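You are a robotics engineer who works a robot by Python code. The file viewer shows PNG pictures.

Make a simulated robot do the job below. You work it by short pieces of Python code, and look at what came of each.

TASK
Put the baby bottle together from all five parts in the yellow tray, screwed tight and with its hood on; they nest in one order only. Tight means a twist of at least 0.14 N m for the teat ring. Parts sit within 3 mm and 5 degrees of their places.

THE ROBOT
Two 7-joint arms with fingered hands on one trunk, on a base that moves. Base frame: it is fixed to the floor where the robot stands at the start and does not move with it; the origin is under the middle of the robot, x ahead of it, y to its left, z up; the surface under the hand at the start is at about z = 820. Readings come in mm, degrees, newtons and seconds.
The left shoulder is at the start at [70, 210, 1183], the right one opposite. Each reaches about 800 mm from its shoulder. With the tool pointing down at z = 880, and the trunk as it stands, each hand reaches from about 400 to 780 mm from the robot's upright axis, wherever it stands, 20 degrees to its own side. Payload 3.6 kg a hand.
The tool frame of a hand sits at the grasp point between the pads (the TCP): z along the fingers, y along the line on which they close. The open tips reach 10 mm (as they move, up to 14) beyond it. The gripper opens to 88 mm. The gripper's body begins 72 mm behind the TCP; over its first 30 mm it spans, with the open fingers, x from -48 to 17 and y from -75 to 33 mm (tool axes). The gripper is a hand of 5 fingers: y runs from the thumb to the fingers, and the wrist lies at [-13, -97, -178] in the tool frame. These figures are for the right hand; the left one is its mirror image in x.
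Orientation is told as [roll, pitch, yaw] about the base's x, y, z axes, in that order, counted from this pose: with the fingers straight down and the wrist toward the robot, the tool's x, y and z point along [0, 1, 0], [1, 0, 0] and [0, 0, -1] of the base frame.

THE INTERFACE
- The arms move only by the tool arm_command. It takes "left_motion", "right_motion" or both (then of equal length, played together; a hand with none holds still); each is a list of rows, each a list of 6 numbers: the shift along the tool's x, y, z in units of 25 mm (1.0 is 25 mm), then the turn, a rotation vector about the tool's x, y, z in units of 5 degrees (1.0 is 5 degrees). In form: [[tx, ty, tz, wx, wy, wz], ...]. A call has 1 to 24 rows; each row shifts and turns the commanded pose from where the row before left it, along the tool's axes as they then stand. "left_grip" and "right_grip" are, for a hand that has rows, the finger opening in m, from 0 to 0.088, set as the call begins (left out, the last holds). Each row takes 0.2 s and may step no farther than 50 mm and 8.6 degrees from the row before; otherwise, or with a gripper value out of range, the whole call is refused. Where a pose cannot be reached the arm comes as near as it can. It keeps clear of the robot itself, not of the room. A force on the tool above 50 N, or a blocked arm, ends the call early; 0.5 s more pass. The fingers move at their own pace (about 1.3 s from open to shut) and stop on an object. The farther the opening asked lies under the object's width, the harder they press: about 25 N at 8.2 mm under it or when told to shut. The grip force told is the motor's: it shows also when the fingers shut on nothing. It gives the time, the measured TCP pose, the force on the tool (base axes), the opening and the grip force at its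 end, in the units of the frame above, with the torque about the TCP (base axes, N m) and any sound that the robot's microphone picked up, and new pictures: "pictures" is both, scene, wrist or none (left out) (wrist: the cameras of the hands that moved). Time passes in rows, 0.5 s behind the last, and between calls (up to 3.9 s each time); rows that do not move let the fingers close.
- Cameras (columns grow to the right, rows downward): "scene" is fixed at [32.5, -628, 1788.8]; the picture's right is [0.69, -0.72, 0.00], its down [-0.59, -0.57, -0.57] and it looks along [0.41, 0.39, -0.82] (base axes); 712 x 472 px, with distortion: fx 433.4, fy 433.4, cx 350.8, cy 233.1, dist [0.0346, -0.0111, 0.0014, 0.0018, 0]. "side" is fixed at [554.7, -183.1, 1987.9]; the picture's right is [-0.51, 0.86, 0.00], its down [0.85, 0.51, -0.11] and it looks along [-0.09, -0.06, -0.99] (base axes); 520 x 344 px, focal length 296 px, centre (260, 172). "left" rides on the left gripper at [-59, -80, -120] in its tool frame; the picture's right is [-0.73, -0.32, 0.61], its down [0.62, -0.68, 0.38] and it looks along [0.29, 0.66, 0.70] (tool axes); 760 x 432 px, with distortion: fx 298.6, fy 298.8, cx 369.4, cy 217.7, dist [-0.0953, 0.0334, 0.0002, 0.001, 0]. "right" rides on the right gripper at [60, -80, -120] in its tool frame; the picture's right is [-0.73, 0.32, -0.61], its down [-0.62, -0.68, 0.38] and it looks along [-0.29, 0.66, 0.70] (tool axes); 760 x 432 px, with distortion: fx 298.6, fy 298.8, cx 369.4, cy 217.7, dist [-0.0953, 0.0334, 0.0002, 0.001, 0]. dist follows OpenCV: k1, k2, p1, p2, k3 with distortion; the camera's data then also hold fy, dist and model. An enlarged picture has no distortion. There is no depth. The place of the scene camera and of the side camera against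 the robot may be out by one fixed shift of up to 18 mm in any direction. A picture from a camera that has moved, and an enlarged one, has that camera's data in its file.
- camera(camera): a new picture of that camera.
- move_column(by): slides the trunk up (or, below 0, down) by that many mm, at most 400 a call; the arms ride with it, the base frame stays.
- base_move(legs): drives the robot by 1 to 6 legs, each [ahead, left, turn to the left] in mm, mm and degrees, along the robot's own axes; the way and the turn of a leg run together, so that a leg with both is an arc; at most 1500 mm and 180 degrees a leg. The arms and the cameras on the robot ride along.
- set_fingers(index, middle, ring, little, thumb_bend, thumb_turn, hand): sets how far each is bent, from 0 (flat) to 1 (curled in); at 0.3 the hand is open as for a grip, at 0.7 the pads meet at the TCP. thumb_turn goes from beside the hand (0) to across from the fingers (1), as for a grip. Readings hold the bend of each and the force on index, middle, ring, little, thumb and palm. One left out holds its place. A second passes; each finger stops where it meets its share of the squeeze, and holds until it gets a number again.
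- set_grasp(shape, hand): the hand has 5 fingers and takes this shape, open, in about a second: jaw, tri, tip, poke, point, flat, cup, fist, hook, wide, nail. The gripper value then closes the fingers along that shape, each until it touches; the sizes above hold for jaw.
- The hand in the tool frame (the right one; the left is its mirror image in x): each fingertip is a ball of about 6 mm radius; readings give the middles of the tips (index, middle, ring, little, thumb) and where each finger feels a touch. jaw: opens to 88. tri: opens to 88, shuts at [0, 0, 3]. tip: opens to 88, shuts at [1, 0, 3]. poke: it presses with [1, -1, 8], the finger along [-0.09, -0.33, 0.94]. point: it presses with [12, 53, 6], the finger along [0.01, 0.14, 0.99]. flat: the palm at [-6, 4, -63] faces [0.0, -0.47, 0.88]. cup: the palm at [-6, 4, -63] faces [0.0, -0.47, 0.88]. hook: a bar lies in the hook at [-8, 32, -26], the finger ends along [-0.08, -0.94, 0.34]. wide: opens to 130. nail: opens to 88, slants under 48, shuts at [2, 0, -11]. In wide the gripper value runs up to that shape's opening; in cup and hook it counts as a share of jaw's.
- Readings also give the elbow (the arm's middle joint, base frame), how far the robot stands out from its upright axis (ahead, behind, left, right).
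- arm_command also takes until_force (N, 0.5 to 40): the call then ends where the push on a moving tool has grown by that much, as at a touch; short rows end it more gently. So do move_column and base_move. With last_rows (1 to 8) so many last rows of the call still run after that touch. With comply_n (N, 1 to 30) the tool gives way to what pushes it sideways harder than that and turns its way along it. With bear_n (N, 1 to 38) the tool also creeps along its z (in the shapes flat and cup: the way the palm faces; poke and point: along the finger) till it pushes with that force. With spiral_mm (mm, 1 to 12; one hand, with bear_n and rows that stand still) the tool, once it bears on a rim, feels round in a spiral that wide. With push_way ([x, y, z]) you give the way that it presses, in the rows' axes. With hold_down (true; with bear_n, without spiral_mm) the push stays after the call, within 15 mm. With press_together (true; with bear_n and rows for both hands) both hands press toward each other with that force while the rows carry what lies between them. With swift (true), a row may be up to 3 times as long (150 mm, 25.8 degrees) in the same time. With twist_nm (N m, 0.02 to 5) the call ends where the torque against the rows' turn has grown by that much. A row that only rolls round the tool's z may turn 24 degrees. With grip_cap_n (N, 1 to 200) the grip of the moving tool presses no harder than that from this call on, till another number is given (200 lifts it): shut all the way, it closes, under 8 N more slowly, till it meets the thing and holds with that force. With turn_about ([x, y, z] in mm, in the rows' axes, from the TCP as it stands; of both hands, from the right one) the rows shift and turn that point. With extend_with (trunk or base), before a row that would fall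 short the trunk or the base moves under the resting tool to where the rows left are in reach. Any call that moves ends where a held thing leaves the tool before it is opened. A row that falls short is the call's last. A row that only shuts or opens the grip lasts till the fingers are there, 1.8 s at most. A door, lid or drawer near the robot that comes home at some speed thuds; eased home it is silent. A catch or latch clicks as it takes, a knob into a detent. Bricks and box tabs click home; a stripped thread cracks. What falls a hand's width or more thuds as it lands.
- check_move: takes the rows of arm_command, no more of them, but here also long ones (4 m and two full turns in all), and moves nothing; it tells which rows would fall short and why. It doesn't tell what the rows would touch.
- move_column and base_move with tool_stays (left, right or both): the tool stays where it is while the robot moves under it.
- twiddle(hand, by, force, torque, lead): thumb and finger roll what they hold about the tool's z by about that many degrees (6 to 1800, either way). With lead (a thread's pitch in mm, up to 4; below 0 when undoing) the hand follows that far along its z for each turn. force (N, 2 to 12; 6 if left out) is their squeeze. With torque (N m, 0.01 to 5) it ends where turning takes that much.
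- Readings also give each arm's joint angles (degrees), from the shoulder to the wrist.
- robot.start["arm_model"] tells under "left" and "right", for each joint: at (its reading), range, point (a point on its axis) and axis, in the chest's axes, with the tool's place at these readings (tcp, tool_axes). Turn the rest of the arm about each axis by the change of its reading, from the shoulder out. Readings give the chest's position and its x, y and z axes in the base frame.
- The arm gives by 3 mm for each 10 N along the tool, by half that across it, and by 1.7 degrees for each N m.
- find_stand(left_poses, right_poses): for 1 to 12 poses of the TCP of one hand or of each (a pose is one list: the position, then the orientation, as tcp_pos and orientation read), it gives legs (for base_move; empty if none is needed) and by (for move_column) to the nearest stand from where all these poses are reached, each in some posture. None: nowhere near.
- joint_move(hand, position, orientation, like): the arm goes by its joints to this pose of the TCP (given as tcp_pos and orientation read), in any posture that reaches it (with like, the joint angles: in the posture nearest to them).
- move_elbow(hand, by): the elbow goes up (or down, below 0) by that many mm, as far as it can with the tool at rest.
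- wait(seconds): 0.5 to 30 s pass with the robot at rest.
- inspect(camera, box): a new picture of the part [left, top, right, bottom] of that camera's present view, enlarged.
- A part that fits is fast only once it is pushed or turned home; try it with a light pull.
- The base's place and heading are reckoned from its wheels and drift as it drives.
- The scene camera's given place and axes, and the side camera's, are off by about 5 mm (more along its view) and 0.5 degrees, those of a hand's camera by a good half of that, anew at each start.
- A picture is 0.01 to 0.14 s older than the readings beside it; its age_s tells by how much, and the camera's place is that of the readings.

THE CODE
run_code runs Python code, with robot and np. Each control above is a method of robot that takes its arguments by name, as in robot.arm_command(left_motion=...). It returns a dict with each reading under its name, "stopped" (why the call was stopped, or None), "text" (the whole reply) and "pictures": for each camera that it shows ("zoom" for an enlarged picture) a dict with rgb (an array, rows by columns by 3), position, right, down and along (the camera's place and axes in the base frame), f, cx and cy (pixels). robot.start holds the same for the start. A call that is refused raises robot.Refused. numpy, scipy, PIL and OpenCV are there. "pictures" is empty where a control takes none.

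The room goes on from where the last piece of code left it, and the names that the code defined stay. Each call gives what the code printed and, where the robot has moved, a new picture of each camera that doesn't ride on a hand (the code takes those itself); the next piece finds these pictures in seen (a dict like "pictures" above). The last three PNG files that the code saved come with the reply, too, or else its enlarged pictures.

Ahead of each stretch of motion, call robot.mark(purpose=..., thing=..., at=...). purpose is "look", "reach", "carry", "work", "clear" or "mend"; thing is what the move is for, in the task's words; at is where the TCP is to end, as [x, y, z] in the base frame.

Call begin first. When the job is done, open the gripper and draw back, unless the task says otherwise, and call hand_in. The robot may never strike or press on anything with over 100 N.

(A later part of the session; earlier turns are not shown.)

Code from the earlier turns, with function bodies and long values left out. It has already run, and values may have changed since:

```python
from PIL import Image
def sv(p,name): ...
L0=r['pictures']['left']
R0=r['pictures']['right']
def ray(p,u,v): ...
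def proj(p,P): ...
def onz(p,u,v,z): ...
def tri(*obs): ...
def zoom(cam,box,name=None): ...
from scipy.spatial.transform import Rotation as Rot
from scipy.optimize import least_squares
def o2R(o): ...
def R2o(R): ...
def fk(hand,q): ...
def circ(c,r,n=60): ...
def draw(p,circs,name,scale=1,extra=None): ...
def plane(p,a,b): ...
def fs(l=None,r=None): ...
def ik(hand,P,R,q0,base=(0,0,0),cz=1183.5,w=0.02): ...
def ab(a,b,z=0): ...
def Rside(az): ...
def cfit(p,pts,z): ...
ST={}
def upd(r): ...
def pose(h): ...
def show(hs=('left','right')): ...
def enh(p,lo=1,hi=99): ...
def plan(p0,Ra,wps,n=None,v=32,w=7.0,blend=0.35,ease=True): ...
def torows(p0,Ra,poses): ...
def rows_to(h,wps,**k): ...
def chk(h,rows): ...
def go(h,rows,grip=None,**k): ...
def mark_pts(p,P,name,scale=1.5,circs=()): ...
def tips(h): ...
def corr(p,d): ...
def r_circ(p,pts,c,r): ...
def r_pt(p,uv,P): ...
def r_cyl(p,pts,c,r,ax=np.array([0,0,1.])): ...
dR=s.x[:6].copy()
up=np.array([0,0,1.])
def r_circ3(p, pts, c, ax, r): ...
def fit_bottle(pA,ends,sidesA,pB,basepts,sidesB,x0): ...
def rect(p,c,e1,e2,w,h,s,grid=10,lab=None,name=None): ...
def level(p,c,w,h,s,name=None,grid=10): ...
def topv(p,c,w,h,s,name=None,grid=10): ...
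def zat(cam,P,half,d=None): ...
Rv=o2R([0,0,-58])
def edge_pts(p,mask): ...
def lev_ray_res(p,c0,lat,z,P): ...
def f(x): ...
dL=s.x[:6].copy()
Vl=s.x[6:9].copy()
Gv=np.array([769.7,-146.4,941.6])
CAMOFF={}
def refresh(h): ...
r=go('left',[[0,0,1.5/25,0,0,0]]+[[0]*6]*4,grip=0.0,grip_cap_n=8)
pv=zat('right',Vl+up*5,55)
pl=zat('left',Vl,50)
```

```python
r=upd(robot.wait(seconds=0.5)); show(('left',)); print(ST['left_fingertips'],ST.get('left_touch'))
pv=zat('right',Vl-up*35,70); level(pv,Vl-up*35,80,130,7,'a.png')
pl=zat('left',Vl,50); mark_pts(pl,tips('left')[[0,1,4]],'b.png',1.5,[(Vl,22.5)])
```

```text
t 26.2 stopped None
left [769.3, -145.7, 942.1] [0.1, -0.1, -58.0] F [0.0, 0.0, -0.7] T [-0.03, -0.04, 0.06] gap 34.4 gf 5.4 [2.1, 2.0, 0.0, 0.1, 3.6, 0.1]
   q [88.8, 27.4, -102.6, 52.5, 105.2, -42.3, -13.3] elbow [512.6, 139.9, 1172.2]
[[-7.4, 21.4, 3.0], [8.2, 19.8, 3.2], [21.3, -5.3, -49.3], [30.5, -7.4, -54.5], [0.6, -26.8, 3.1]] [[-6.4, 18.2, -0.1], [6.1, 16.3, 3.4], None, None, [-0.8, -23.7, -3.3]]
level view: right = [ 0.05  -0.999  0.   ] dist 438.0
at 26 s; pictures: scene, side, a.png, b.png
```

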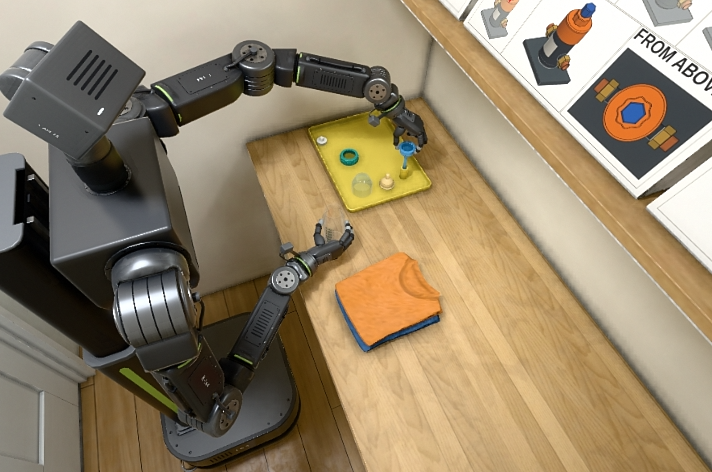

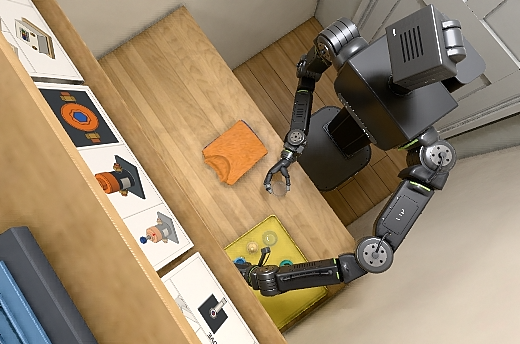

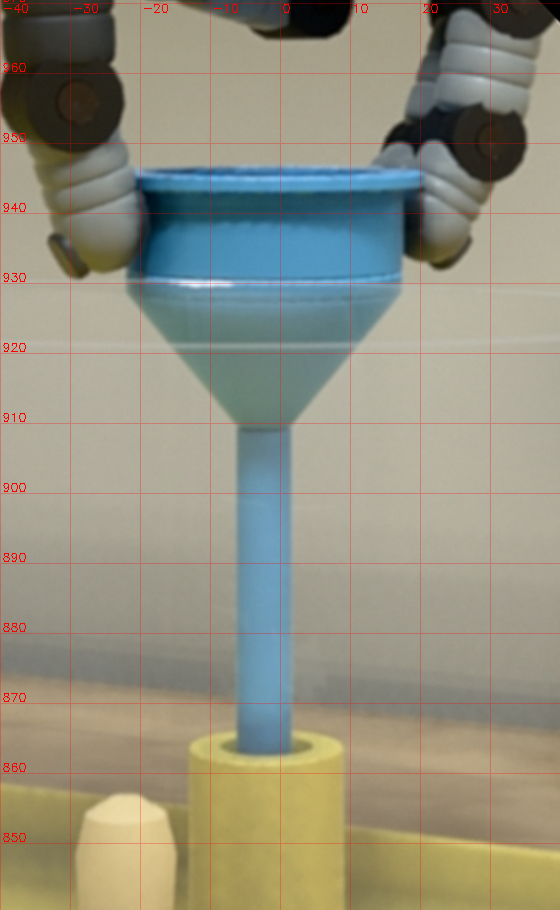

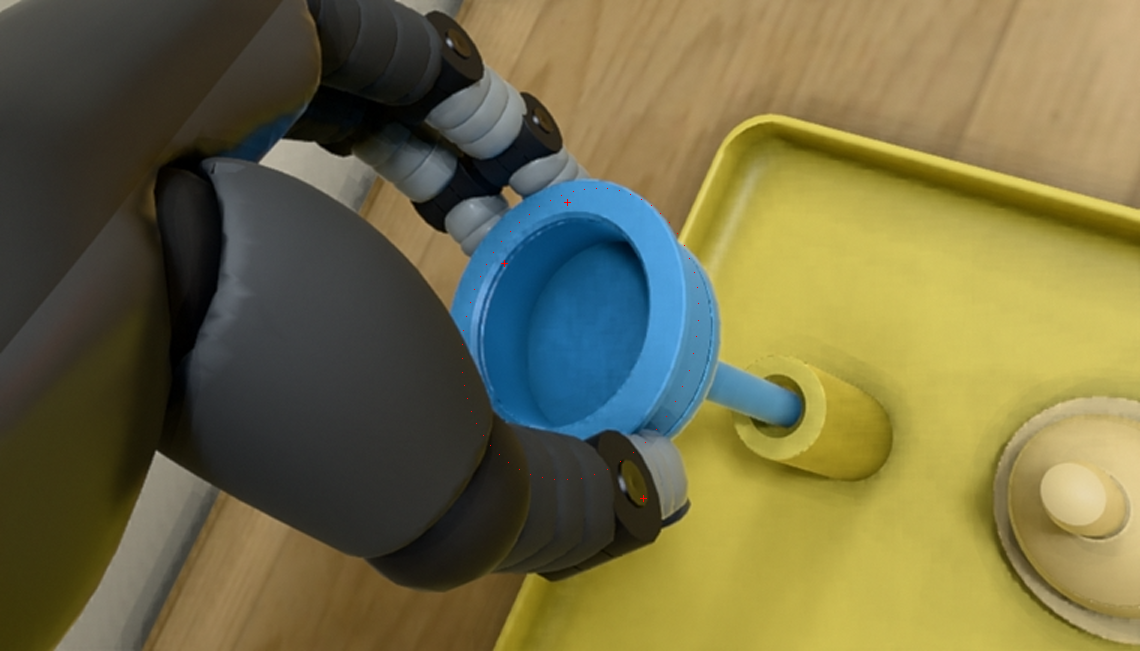

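```python
Bt=np.array([470,-159,948.])
Rb=o2R([0,0,-80]); p,R=pose('left')
wps=[(p+up*52,R),(p+up*135+(Bt-p)*[0.18,0.18,0],o2R([0,0,-61])),(Bt+up*140+(p-Bt)*[0.1,0.1,0],o2R([0,0,-78])),(Bt+up*126,Rb)]
poses=[(p+up*4,R),(p+up*13,R),(p+up*26,R)]+plan(p+up*26,R,wps,v=28,blend=0.5,ease=False)
poses=poses[:-1]+[((poses[-2][0]*.3+poses[-1][0]*.7),poses[-1][1]),poses[-1]]
rows=torows(p,R,poses); chk('left',rows)
print(np.array([q for q,_ in poses]).round().tolist())
robot.mark(purpose='carry',thing='blue vent tube',at=(Bt+up*8).tolist())
r=go('left',rows); print(ST['left_fingertips'],ST.get('left_touch'))
p,R=pose('left')
pv=corr(robot.camera(camera='right')['pictures']['right'],dR); sv(pv,'a.png')
level(pv,Bt+up*50,120,180,5,'b.png')
pl=corr(robot.camera(camera='left')['pictures']['left'],dL); mark_pts(pl,[p,p-up*115],'c.png',1.5,[(Bt,23)])
```

```text
18 rows, max step 26.7 2.1
every row is in reach
left fingertips at the last pose, as now bent (base frame): [[468.0, -180.0, 1071.0], [482.0, -177.0, 1071.0], [491.0, -149.0, 1123.0], [500.0, -146.0, 1128.0], [466.0, -132.0, 1071.0]]
[[769.0, -146.0, 946.0], [769.0, -146.0, 955.0], [769.0, -146.0, 968.0], [767.0, -146.0, 994.0], [754.0, -146.0, 1017.0], [740.0, -147.0, 1039.0], [723.0, -148.0, 1058.0], [703.0, -149.0, 1071.0], [680.0, -150.0, 1078.0], [654.0, -151.0, 1080.0], [627.0, -152.0, 1082.0], [600.0, -153.0, 1083.0], [574.0, -154.0, 1084.0], [547.0, -156.0, 1086.0], [520.0, -157.0, 1087.0], [494.0, -158.0, 1085.0], [477.0, -159.0, 1077.0], [470.0, -159.0, 1074.0]]
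t 30.4 stopped None
left [470.8, -157.7, 1073.4] [-0.5, -0.1, -80.0] F [0.3, -0.2, 0.2] T [0.01, -0.01, -0.01] gap 32.2 gf 5.8 [2.8, 3.2, 0.0, 0.0, 6.0, 0.0]
   q [115.8, 42.7, -105.4, 122.0, 91.8, -47.9, 26.7] elbow [486.7, 230.1, 1283.0]
[[-7.8, 19.0, 3.2], [7.3, 18.3, 2.9], [20.5, -4.1, -55.1], [31.7, -4.7, -59.4], [-0.9, -26.7, 2.5]] [[-7.5, 17.1, 0.0], [5.1, 14.3, 3.6], None, None, [-0.8, -22.3, -1.2]]
level view: right = [ 0.069 -0.998  0.   ] dist 140.0
at 30 s; pictures: scene, side, a.png, b.png, c.png
```

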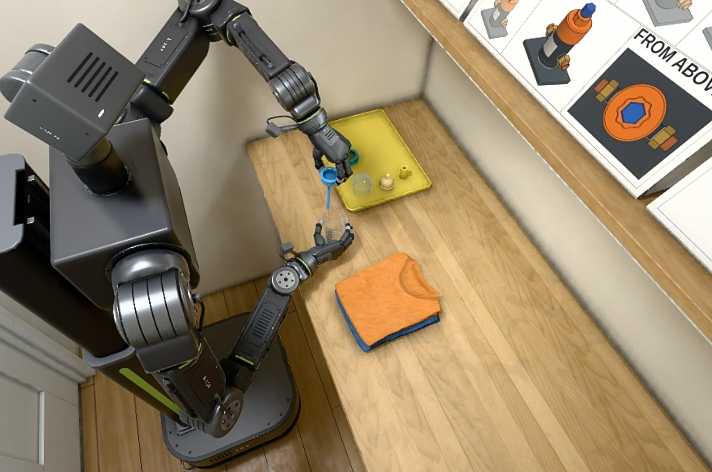

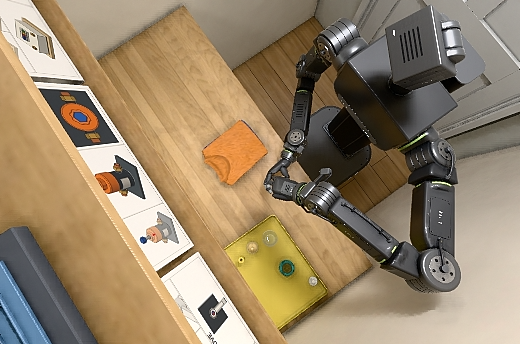

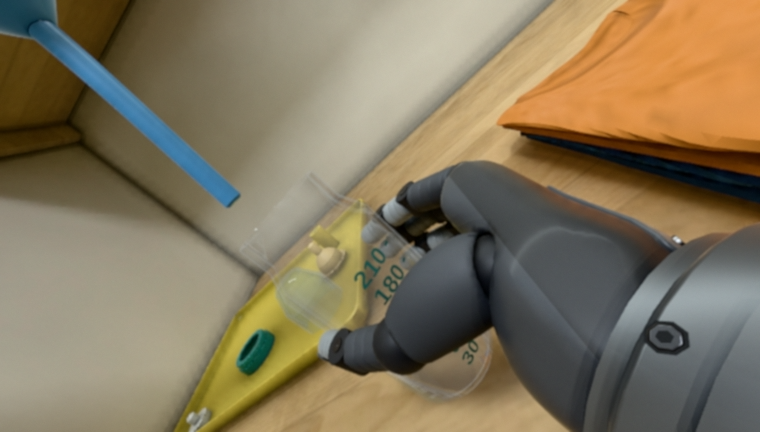

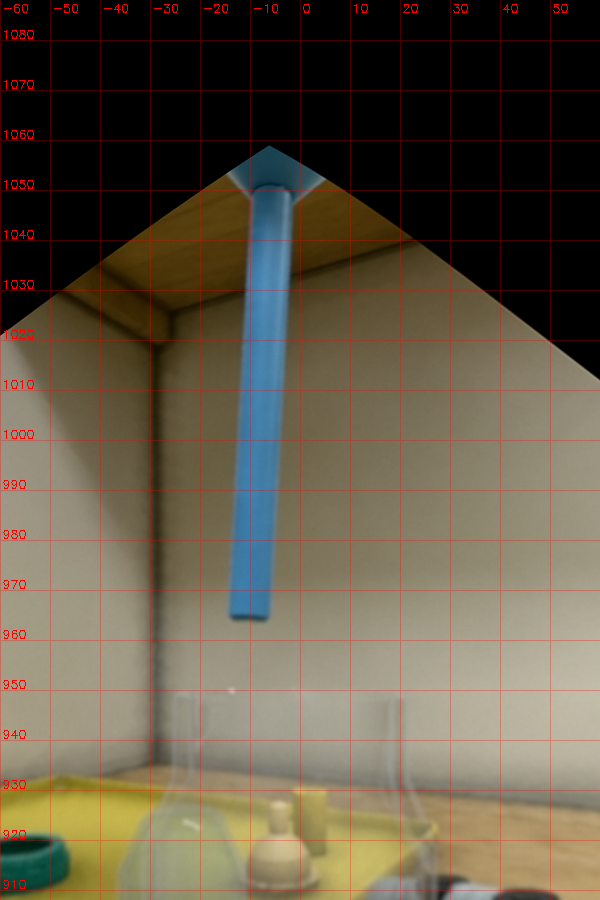

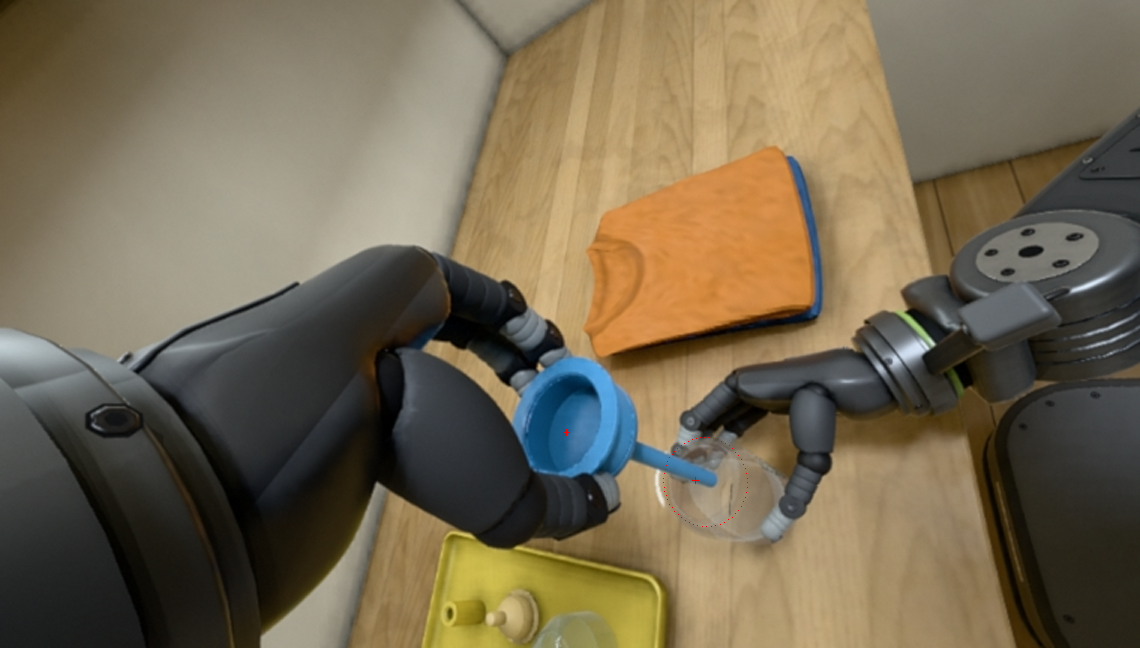

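```python
pl=zat('left',(p-up*45),75); Image.fromarray(pl['rgb']).resize((1520,864),Image.BICUBIC).save('a.png')
pl2=zat('left',Bt,38); Image.fromarray(pl2['rgb']).resize((1520,864),Image.BICUBIC).save('b.png')
ps=zoom('scene',[305,160,365,240]); Image.fromarray(ps['rgb']).resize((1424,950),Image.BICUBIC).save('c.png')
```

```text
at 30 s; pictures: a.png, b.png, c.png
```

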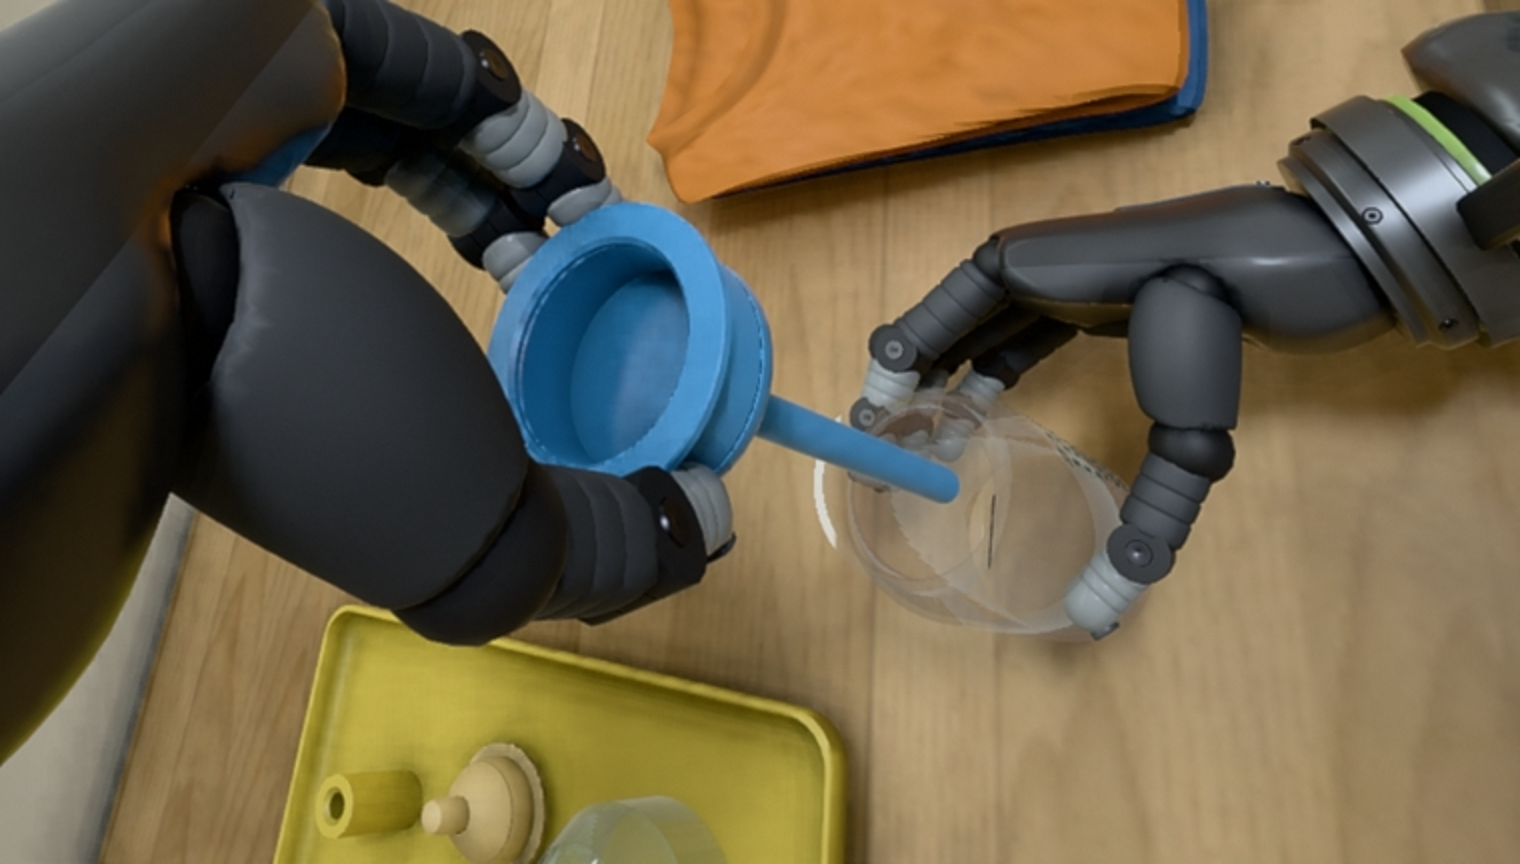

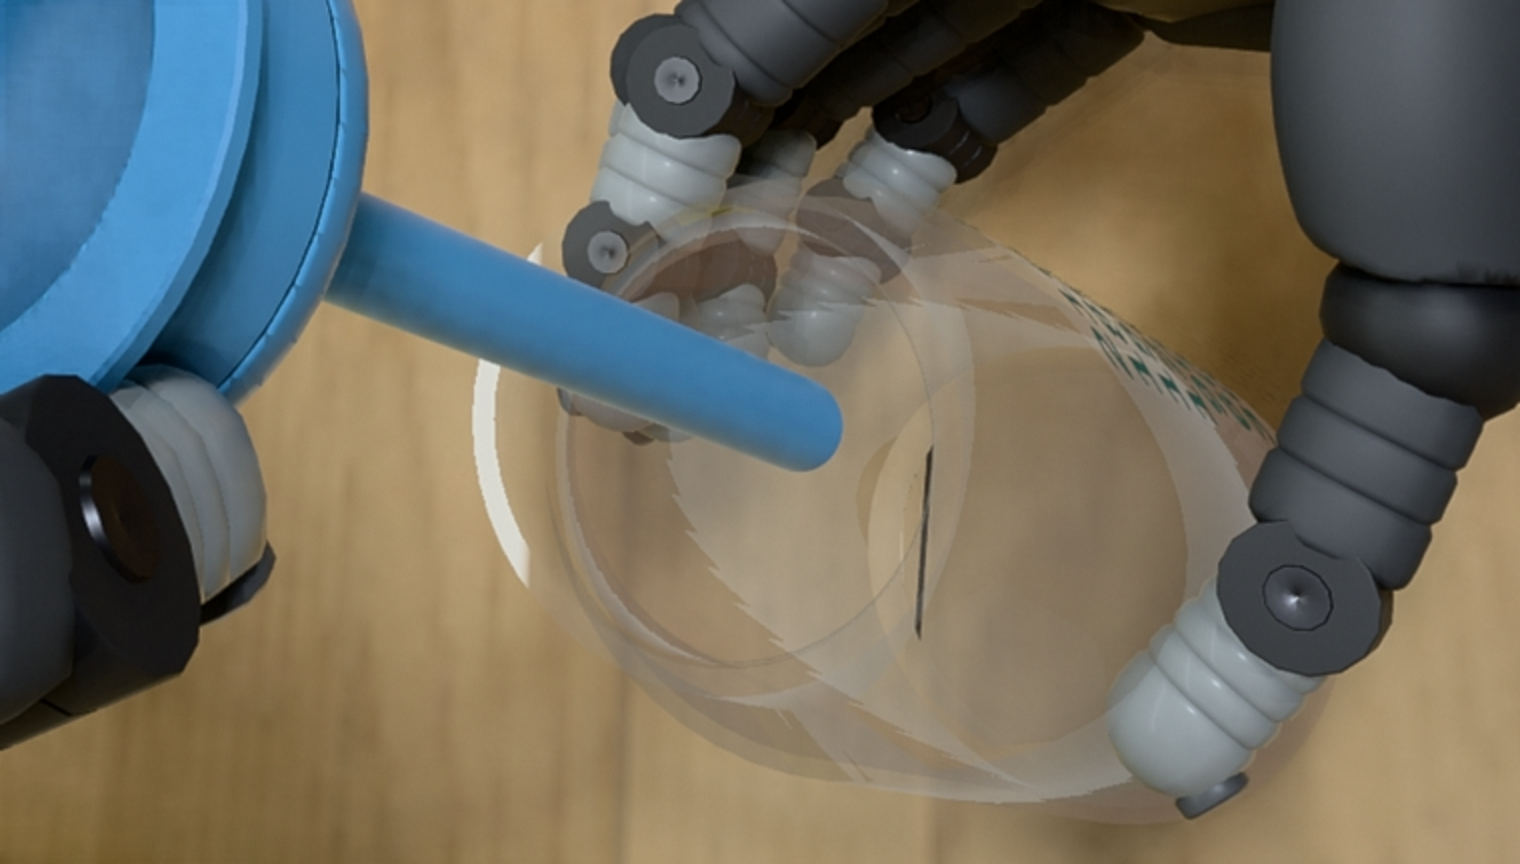

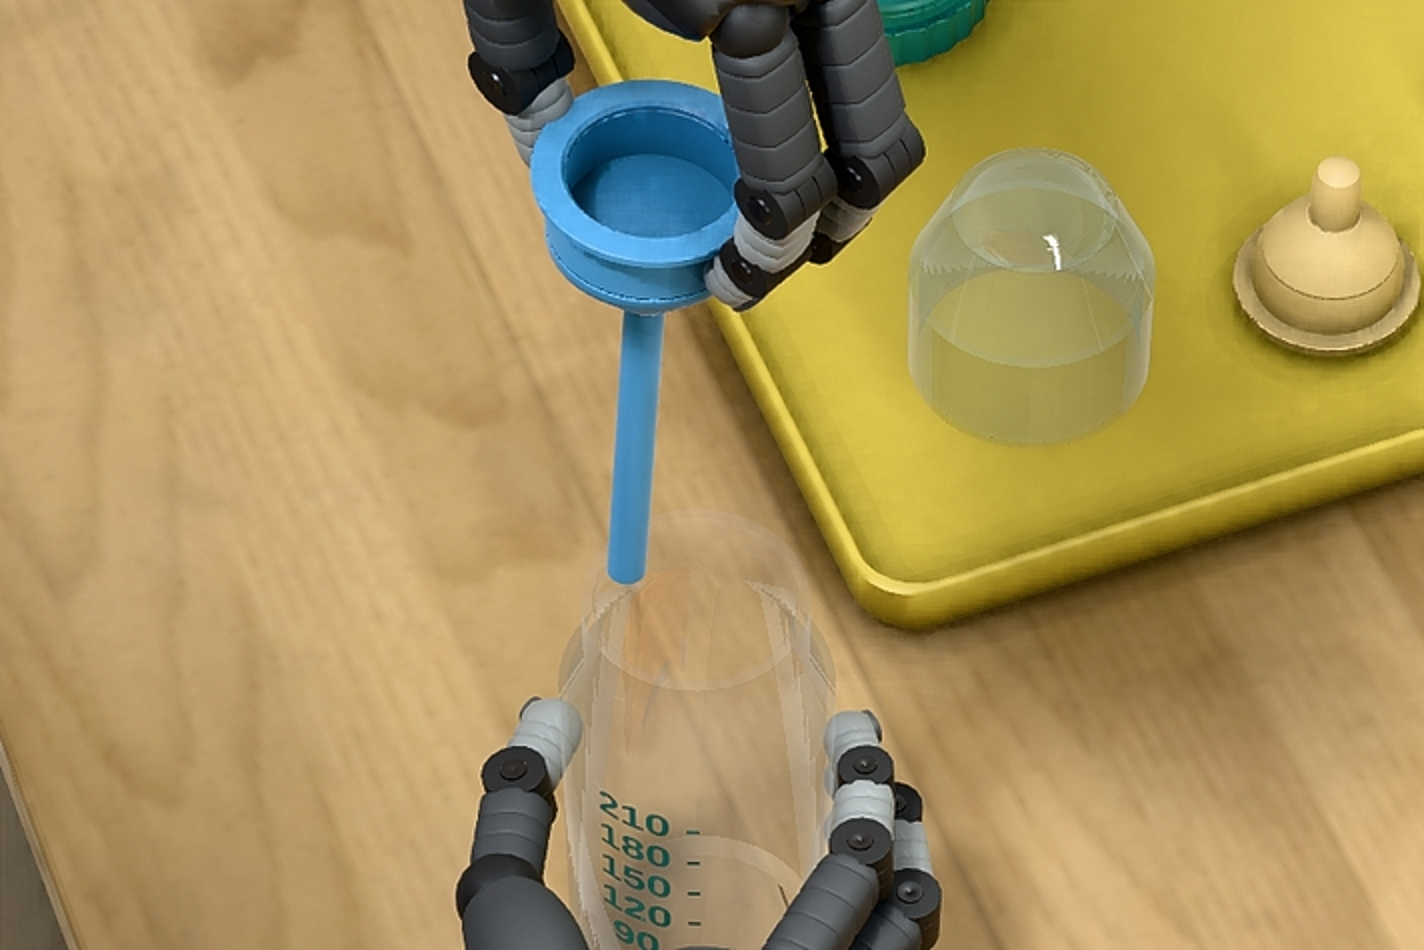

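```python
def H(pts,s=2): return [((u+.5)/s-.5,(v+.5)/s-.5) for u,v in pts]
def shifted(p,off):
    q=dict(p); q['position']=np.array(p['position'])+off; return q
def unit(a,b): v=np.array([a,b,1.]); return v/np.linalg.norm(v)
flL=H([(490,345),(510,290),(550,237),(600,208),(635,202),(680,217),(712,255),(724,320),(715,385),(685,440),(650,468)])
mouthL=H([(473,420),(485,510),(527,585),(600,655),(975,420),(960,310),(900,225),(790,180),(740,178),(542,244),(480,355)])
flS=H([(531,180),(545,130),(590,95),(655,80),(715,93),(560,228),(610,257),(670,265)])
mouthS=H([(700,510),(760,527),(803,575),(803,630),(760,675),(695,690),(630,673),(595,625),(610,555)])
def f(x):
    F=x[:3]; ax=unit(*x[3:5]); M=x[5:8]; oR=x[8:11]; oS=x[11:14]; Ln=x[14]
    tip=F-ax*Ln; neck=F-ax*36.5
    pr_=shifted(pv,oR); ps_=shifted(ps,oS)
    def lv(lat,z,P): return lev_ray_res(pv,Bt,lat,z,P-oR)
    res=[r_circ3(pl,flL,F,ax,22.5)*2,r_circ3(pl2,mouthL,M,up,23.1),r_pt(pl2,(403,211),tip)*2,r_cyl(pl2,H([(365,193),(328,303)]),F,3.8,ax)*2,
         r_circ3(ps_,flS,F,ax,22.5),r_circ3(ps_,mouthS,M,up,23.1),r_pt(ps_,(313,285),tip)*2,
         lv(-10.3,964.5,tip)*2,lv(-5.6,1048,neck)*1,lv(-2.6,948.7,M)*3,(oR-[0,-1,-1])/2,oS/10]
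    return np.concatenate([np.ravel(r) for r in res])
s=least_squares(f,np.r_[p+up*4,0,0,Bt,0,0,0,0,0,0,115],x_scale=[1,1,1,.01,.01]+[1]*10); print(s.x.round(3).tolist()); print(s.fun.round(1))
F=s.x[:3].copy(); axv=unit(*s.x[3:5]); M=s.x[5:8].copy(); oR=s.x[8:11].copy(); oS=s.x[11:14].copy()
print('flange in tool',R.T@(F-p),'tilt',np.degrees(np.arccos(axv[2])))
```

```text
[469.854, -160.326, 1077.841, 0.073, -0.055, 473.624, -160.867, 947.27, 2.474, -4.263, -1.44, 3.591, -7.513, -10.512, 115.741]
[ 0.5  0.5  0.6  1.2  0.8  0.2 -0.7 -0.4 -0.7  0.4  3.1 -0.9 -1.1 -0.6
 -0.4 -0.2 -2.  -2.3 -0.4  0.5 -0.5 -0.9  0.1  0.3 -0.7  0.8 -0.8 -0.2
 -0.1 -0.7 -0.6 -0.3 -0.3 -0.1 -0.4  0.2  0.6  0.1 -0.   0.2  0.3  1.5
  1.3  0.4 -0.4 -1.  -0.1  0.1 -1.2  0.9  0.3  1.2 -1.6 -0.2  0.4 -0.8
 -1.1]
flange in tool [-1.42641307  2.42977645 -4.42493481] tilt 5.238436713651734
at 30 s; pictures: none, as the robot has not moved
```

```python
p,R=pose('left')
def align(ax,to=up):
    c=np.cross(ax,to); return Rot.from_rotvec(c/np.linalg.norm(c)*np.arcsin(np.linalg.norm(c))).as_matrix()
Rn=align(axv)@R; Ft=R.T@(F-p)
def tcp_for(Fw,Rw,Ft): return np.array(Fw)-Rw@Ft
wps=[(tcp_for(M+up*118,Rn,Ft),Rn),(tcp_for(M+up*25,Rn,Ft),Rn)]
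rows=rows_to('left',wps,v=16,w=2.5)
robot.mark(purpose='carry',thing='blue vent tube',at=tcp_for(M+up*12,Rn,Ft).tolist())
r=go('left',rows); print(ST['left_fingertips'],ST.get('left_touch'))
p,R=pose('left')
pv=zat('right',M+up*0,60); level(pv,M-up*10,90,100,9,'a.png')
ps=zoom('scene',[312,190,358,235]); Image.fromarray(ps['rgb']).resize((1424,950),Image.BICUBIC).save('b.png')
pl=zat('left',M+up*10,45); Image.fromarray(pl['rgb']).resize((1520,864),Image.BICUBIC).save('c.png')
```

```text
t 33.0 stopped None
left [474.5, -160.7, 968.7] [3.4, -4.0, -80.1] F [0.4, 0.0, 0.5] T [0.01, -0.01, -0.02] gap 32.2 gf 5.5 [2.6, 3.0, 0.1, 0.1, 5.6, 0.0]
   q [103.2, 42.8, -113.0, 126.2, 59.1, -40.1, 42.3] elbow [503.9, 224.6, 1223.9]
[[-7.8, 19.0, 3.2], [7.3, 18.3, 2.9], [20.5, -4.1, -55.1], [31.7, -4.7, -59.4], [-0.9, -26.7, 2.5]] [[-7.6, 15.7, 1.1], [5.6, 14.4, 2.3], None, None, [-0.9, -22.7, -1.2]]
level view: right = [ 0.054 -0.999  0.   ] dist 139.0
at 33 s; pictures: scene, side, a.png, b.png, c.png
```

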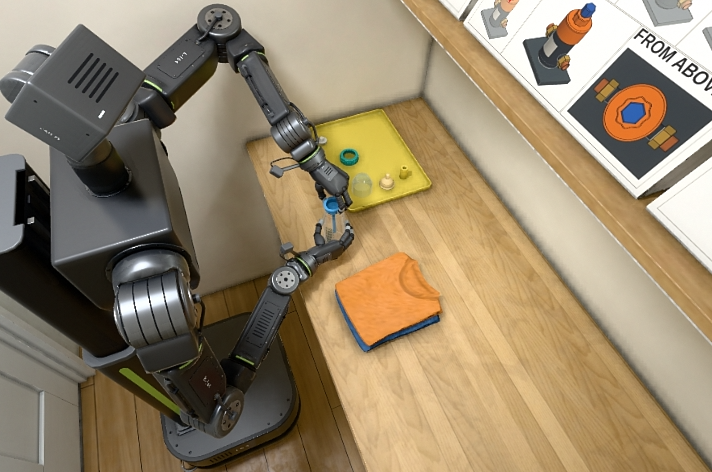

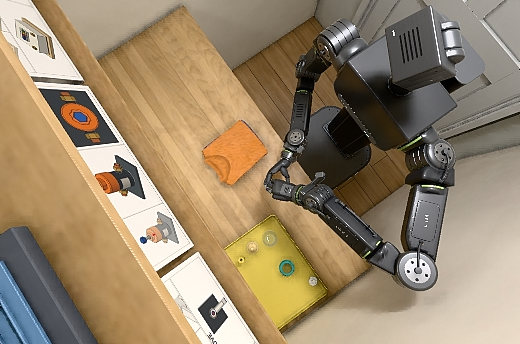

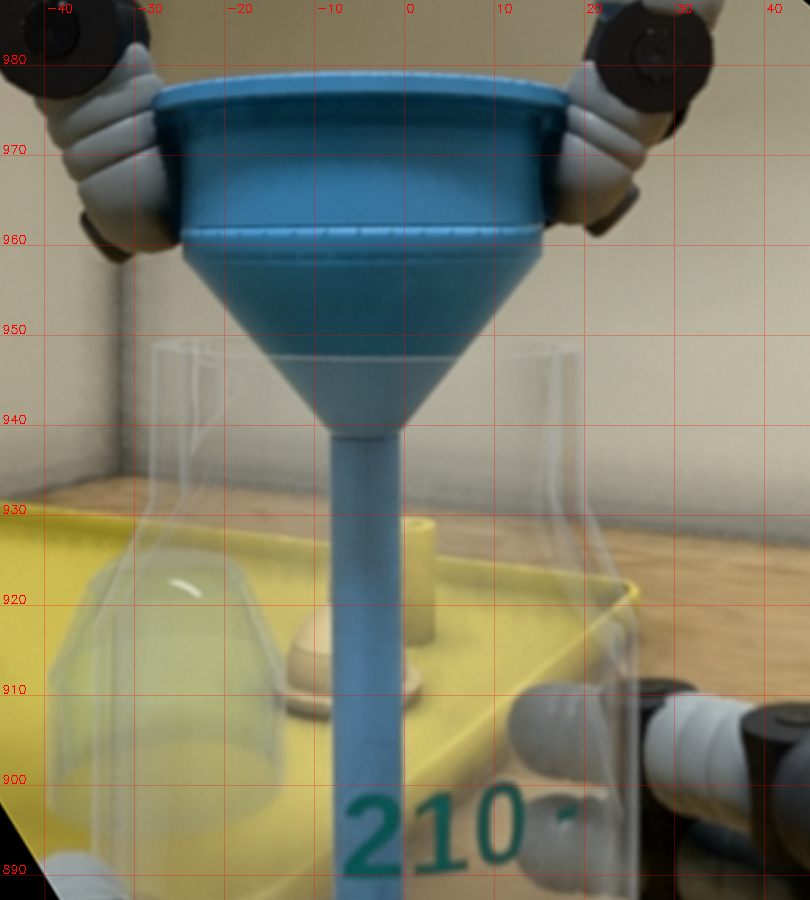

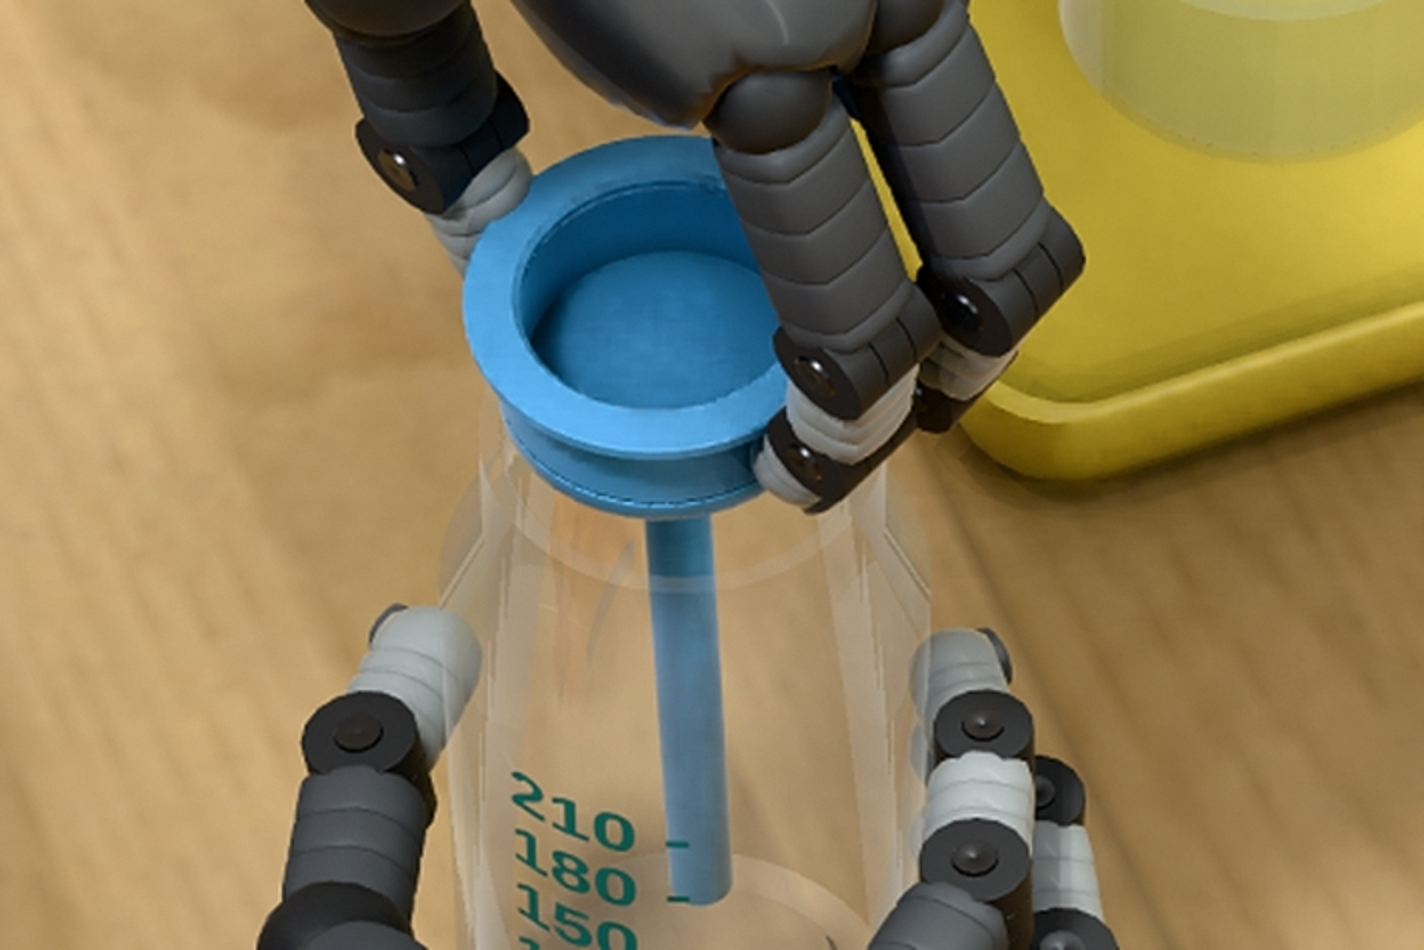

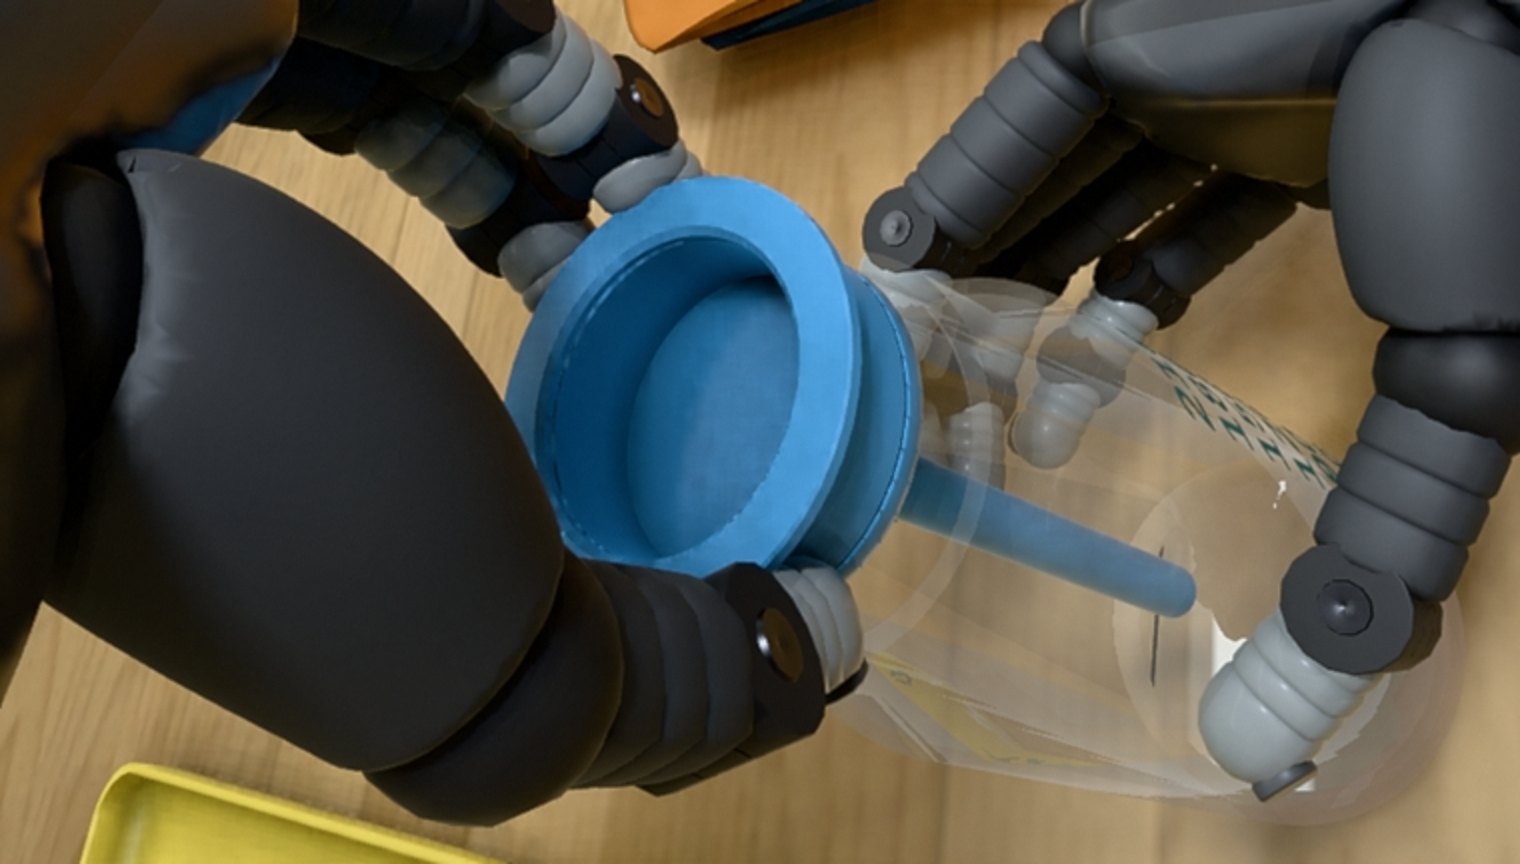

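```python
p,R=pose('left')
poses=[(p+np.array([0.2,-0.5,-2.0*i]),R) for i in range(1,10)]
r=go('left',torows(p,R,poses),until_force=2.0); print(ST['left_fingertips'],ST.get('left_touch'))
pv=zat('right',M+up*0,60); level(pv,M-up*5,90,70,11,'a.png')
```

```text
t 35.2 stopped stopped in row 9 (left hand): the force on the tool changed by as much as was asked; the commanded pose now lies on the row's line, as far along as the tool got
left [476.0, -159.6, 956.8] [3.5, -3.9, -80.1] F [-0.3, 0.1, 1.6] T [0.01, 0.0, 0.05] gap 31.7 gf 6.4 [2.9, 3.0, 0.0, 0.1, 7.1, 0.0]
   q [101.1, 42.6, -113.1, 125.6, 56.8, -39.8, 42.8] elbow [505.2, 222.9, 1218.0]
[[-7.8, 19.0, 3.2], [6.6, 17.0, 2.7], [20.5, -4.1, -55.1], [31.7, -4.7, -59.4], [-0.9, -26.7, 2.5]] [[-8.0, 16.2, 0.7], [6.3, 13.9, 1.3], None, None, [-1.0, -22.3, 0.4]]
level view: right = [ 0.054 -0.999  0.   ] dist 139.0
at 35 s; pictures: scene, side, a.png
```

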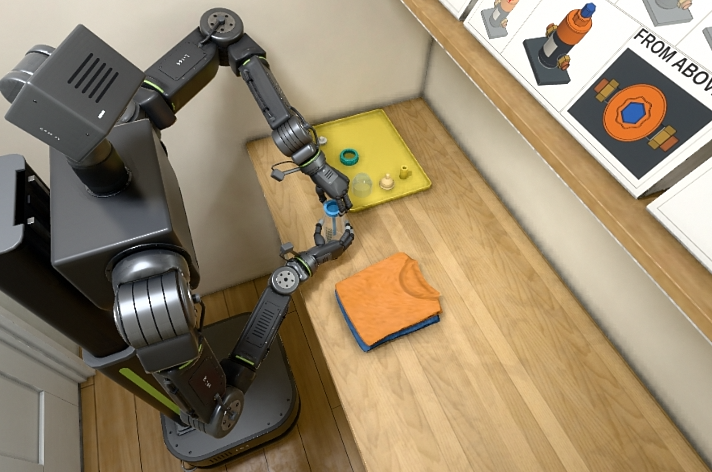

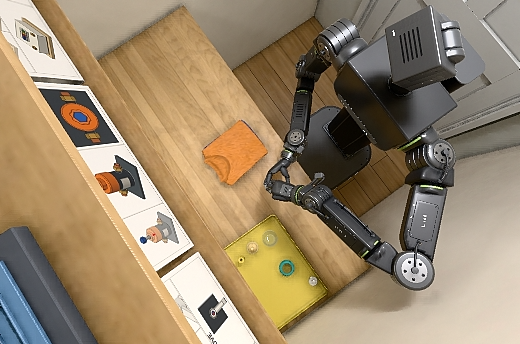

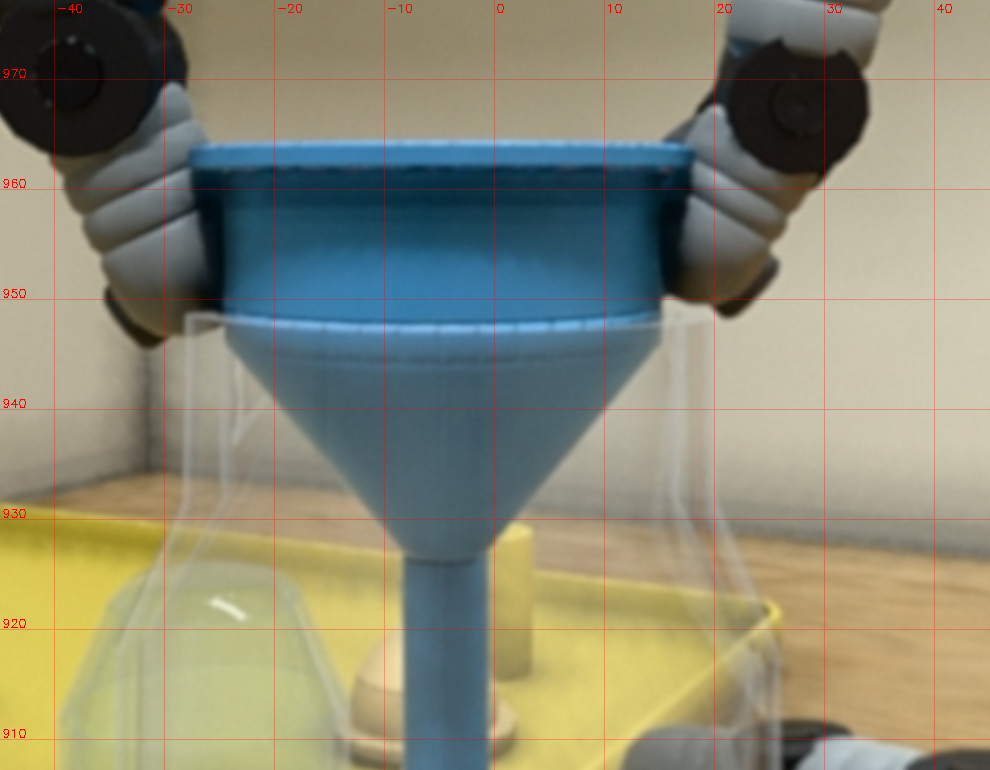

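```python
p,R=pose('left')
robot.mark(purpose='clear',thing='blue vent tube',at=(p+up*1).tolist())
r=go('left',torows(p,R,[(p+up*0.7,R)]*3),grip=0.058); print(ST['left_fingertips'],ST.get('left_touch')); print([l for l in r['text'].split('\n') if 'sound' in l or 'heard' in l])
pv=zat('right',M+up*0,60); level(pv,M-up*5,90,70,11,'a.png')
I0=np.array([701,131,836.]); pi_=zat('right',I0,35); level(pi_,I0,70,50,14,'b.png')
```

```text
t 37.0 stopped None
left [475.5, -159.6, 957.3] [3.5, -4.0, -80.1] F [0.2, -0.3, -0.3] T [-0.01, 0.0, 0.0] gap 57.1 gf 0.1 [0.0, 0.0, 0.0, 0.0, 0.0, 0.0]
   q [101.1, 42.7, -113.0, 125.7, 56.7, -39.9, 42.9] elbow [502.7, 223.9, 1215.9]
[[-7.0, 34.4, 3.2], [7.0, 33.5, 2.3], [21.4, -6.3, -47.1], [30.4, -7.0, -52.3], [0.3, -36.4, 2.0]] [[-8.0, 16.2, 0.7], [6.3, 13.9, 1.3], None, None, [-1.0, -22.3, 0.4]]
[]
level view: right = [ 0.054 -0.999  0.   ] dist 139.0
level view: right = [ 0.634 -0.773  0.   ] dist 488.0
at 37 s; pictures: scene, side, a.png, b.png
```

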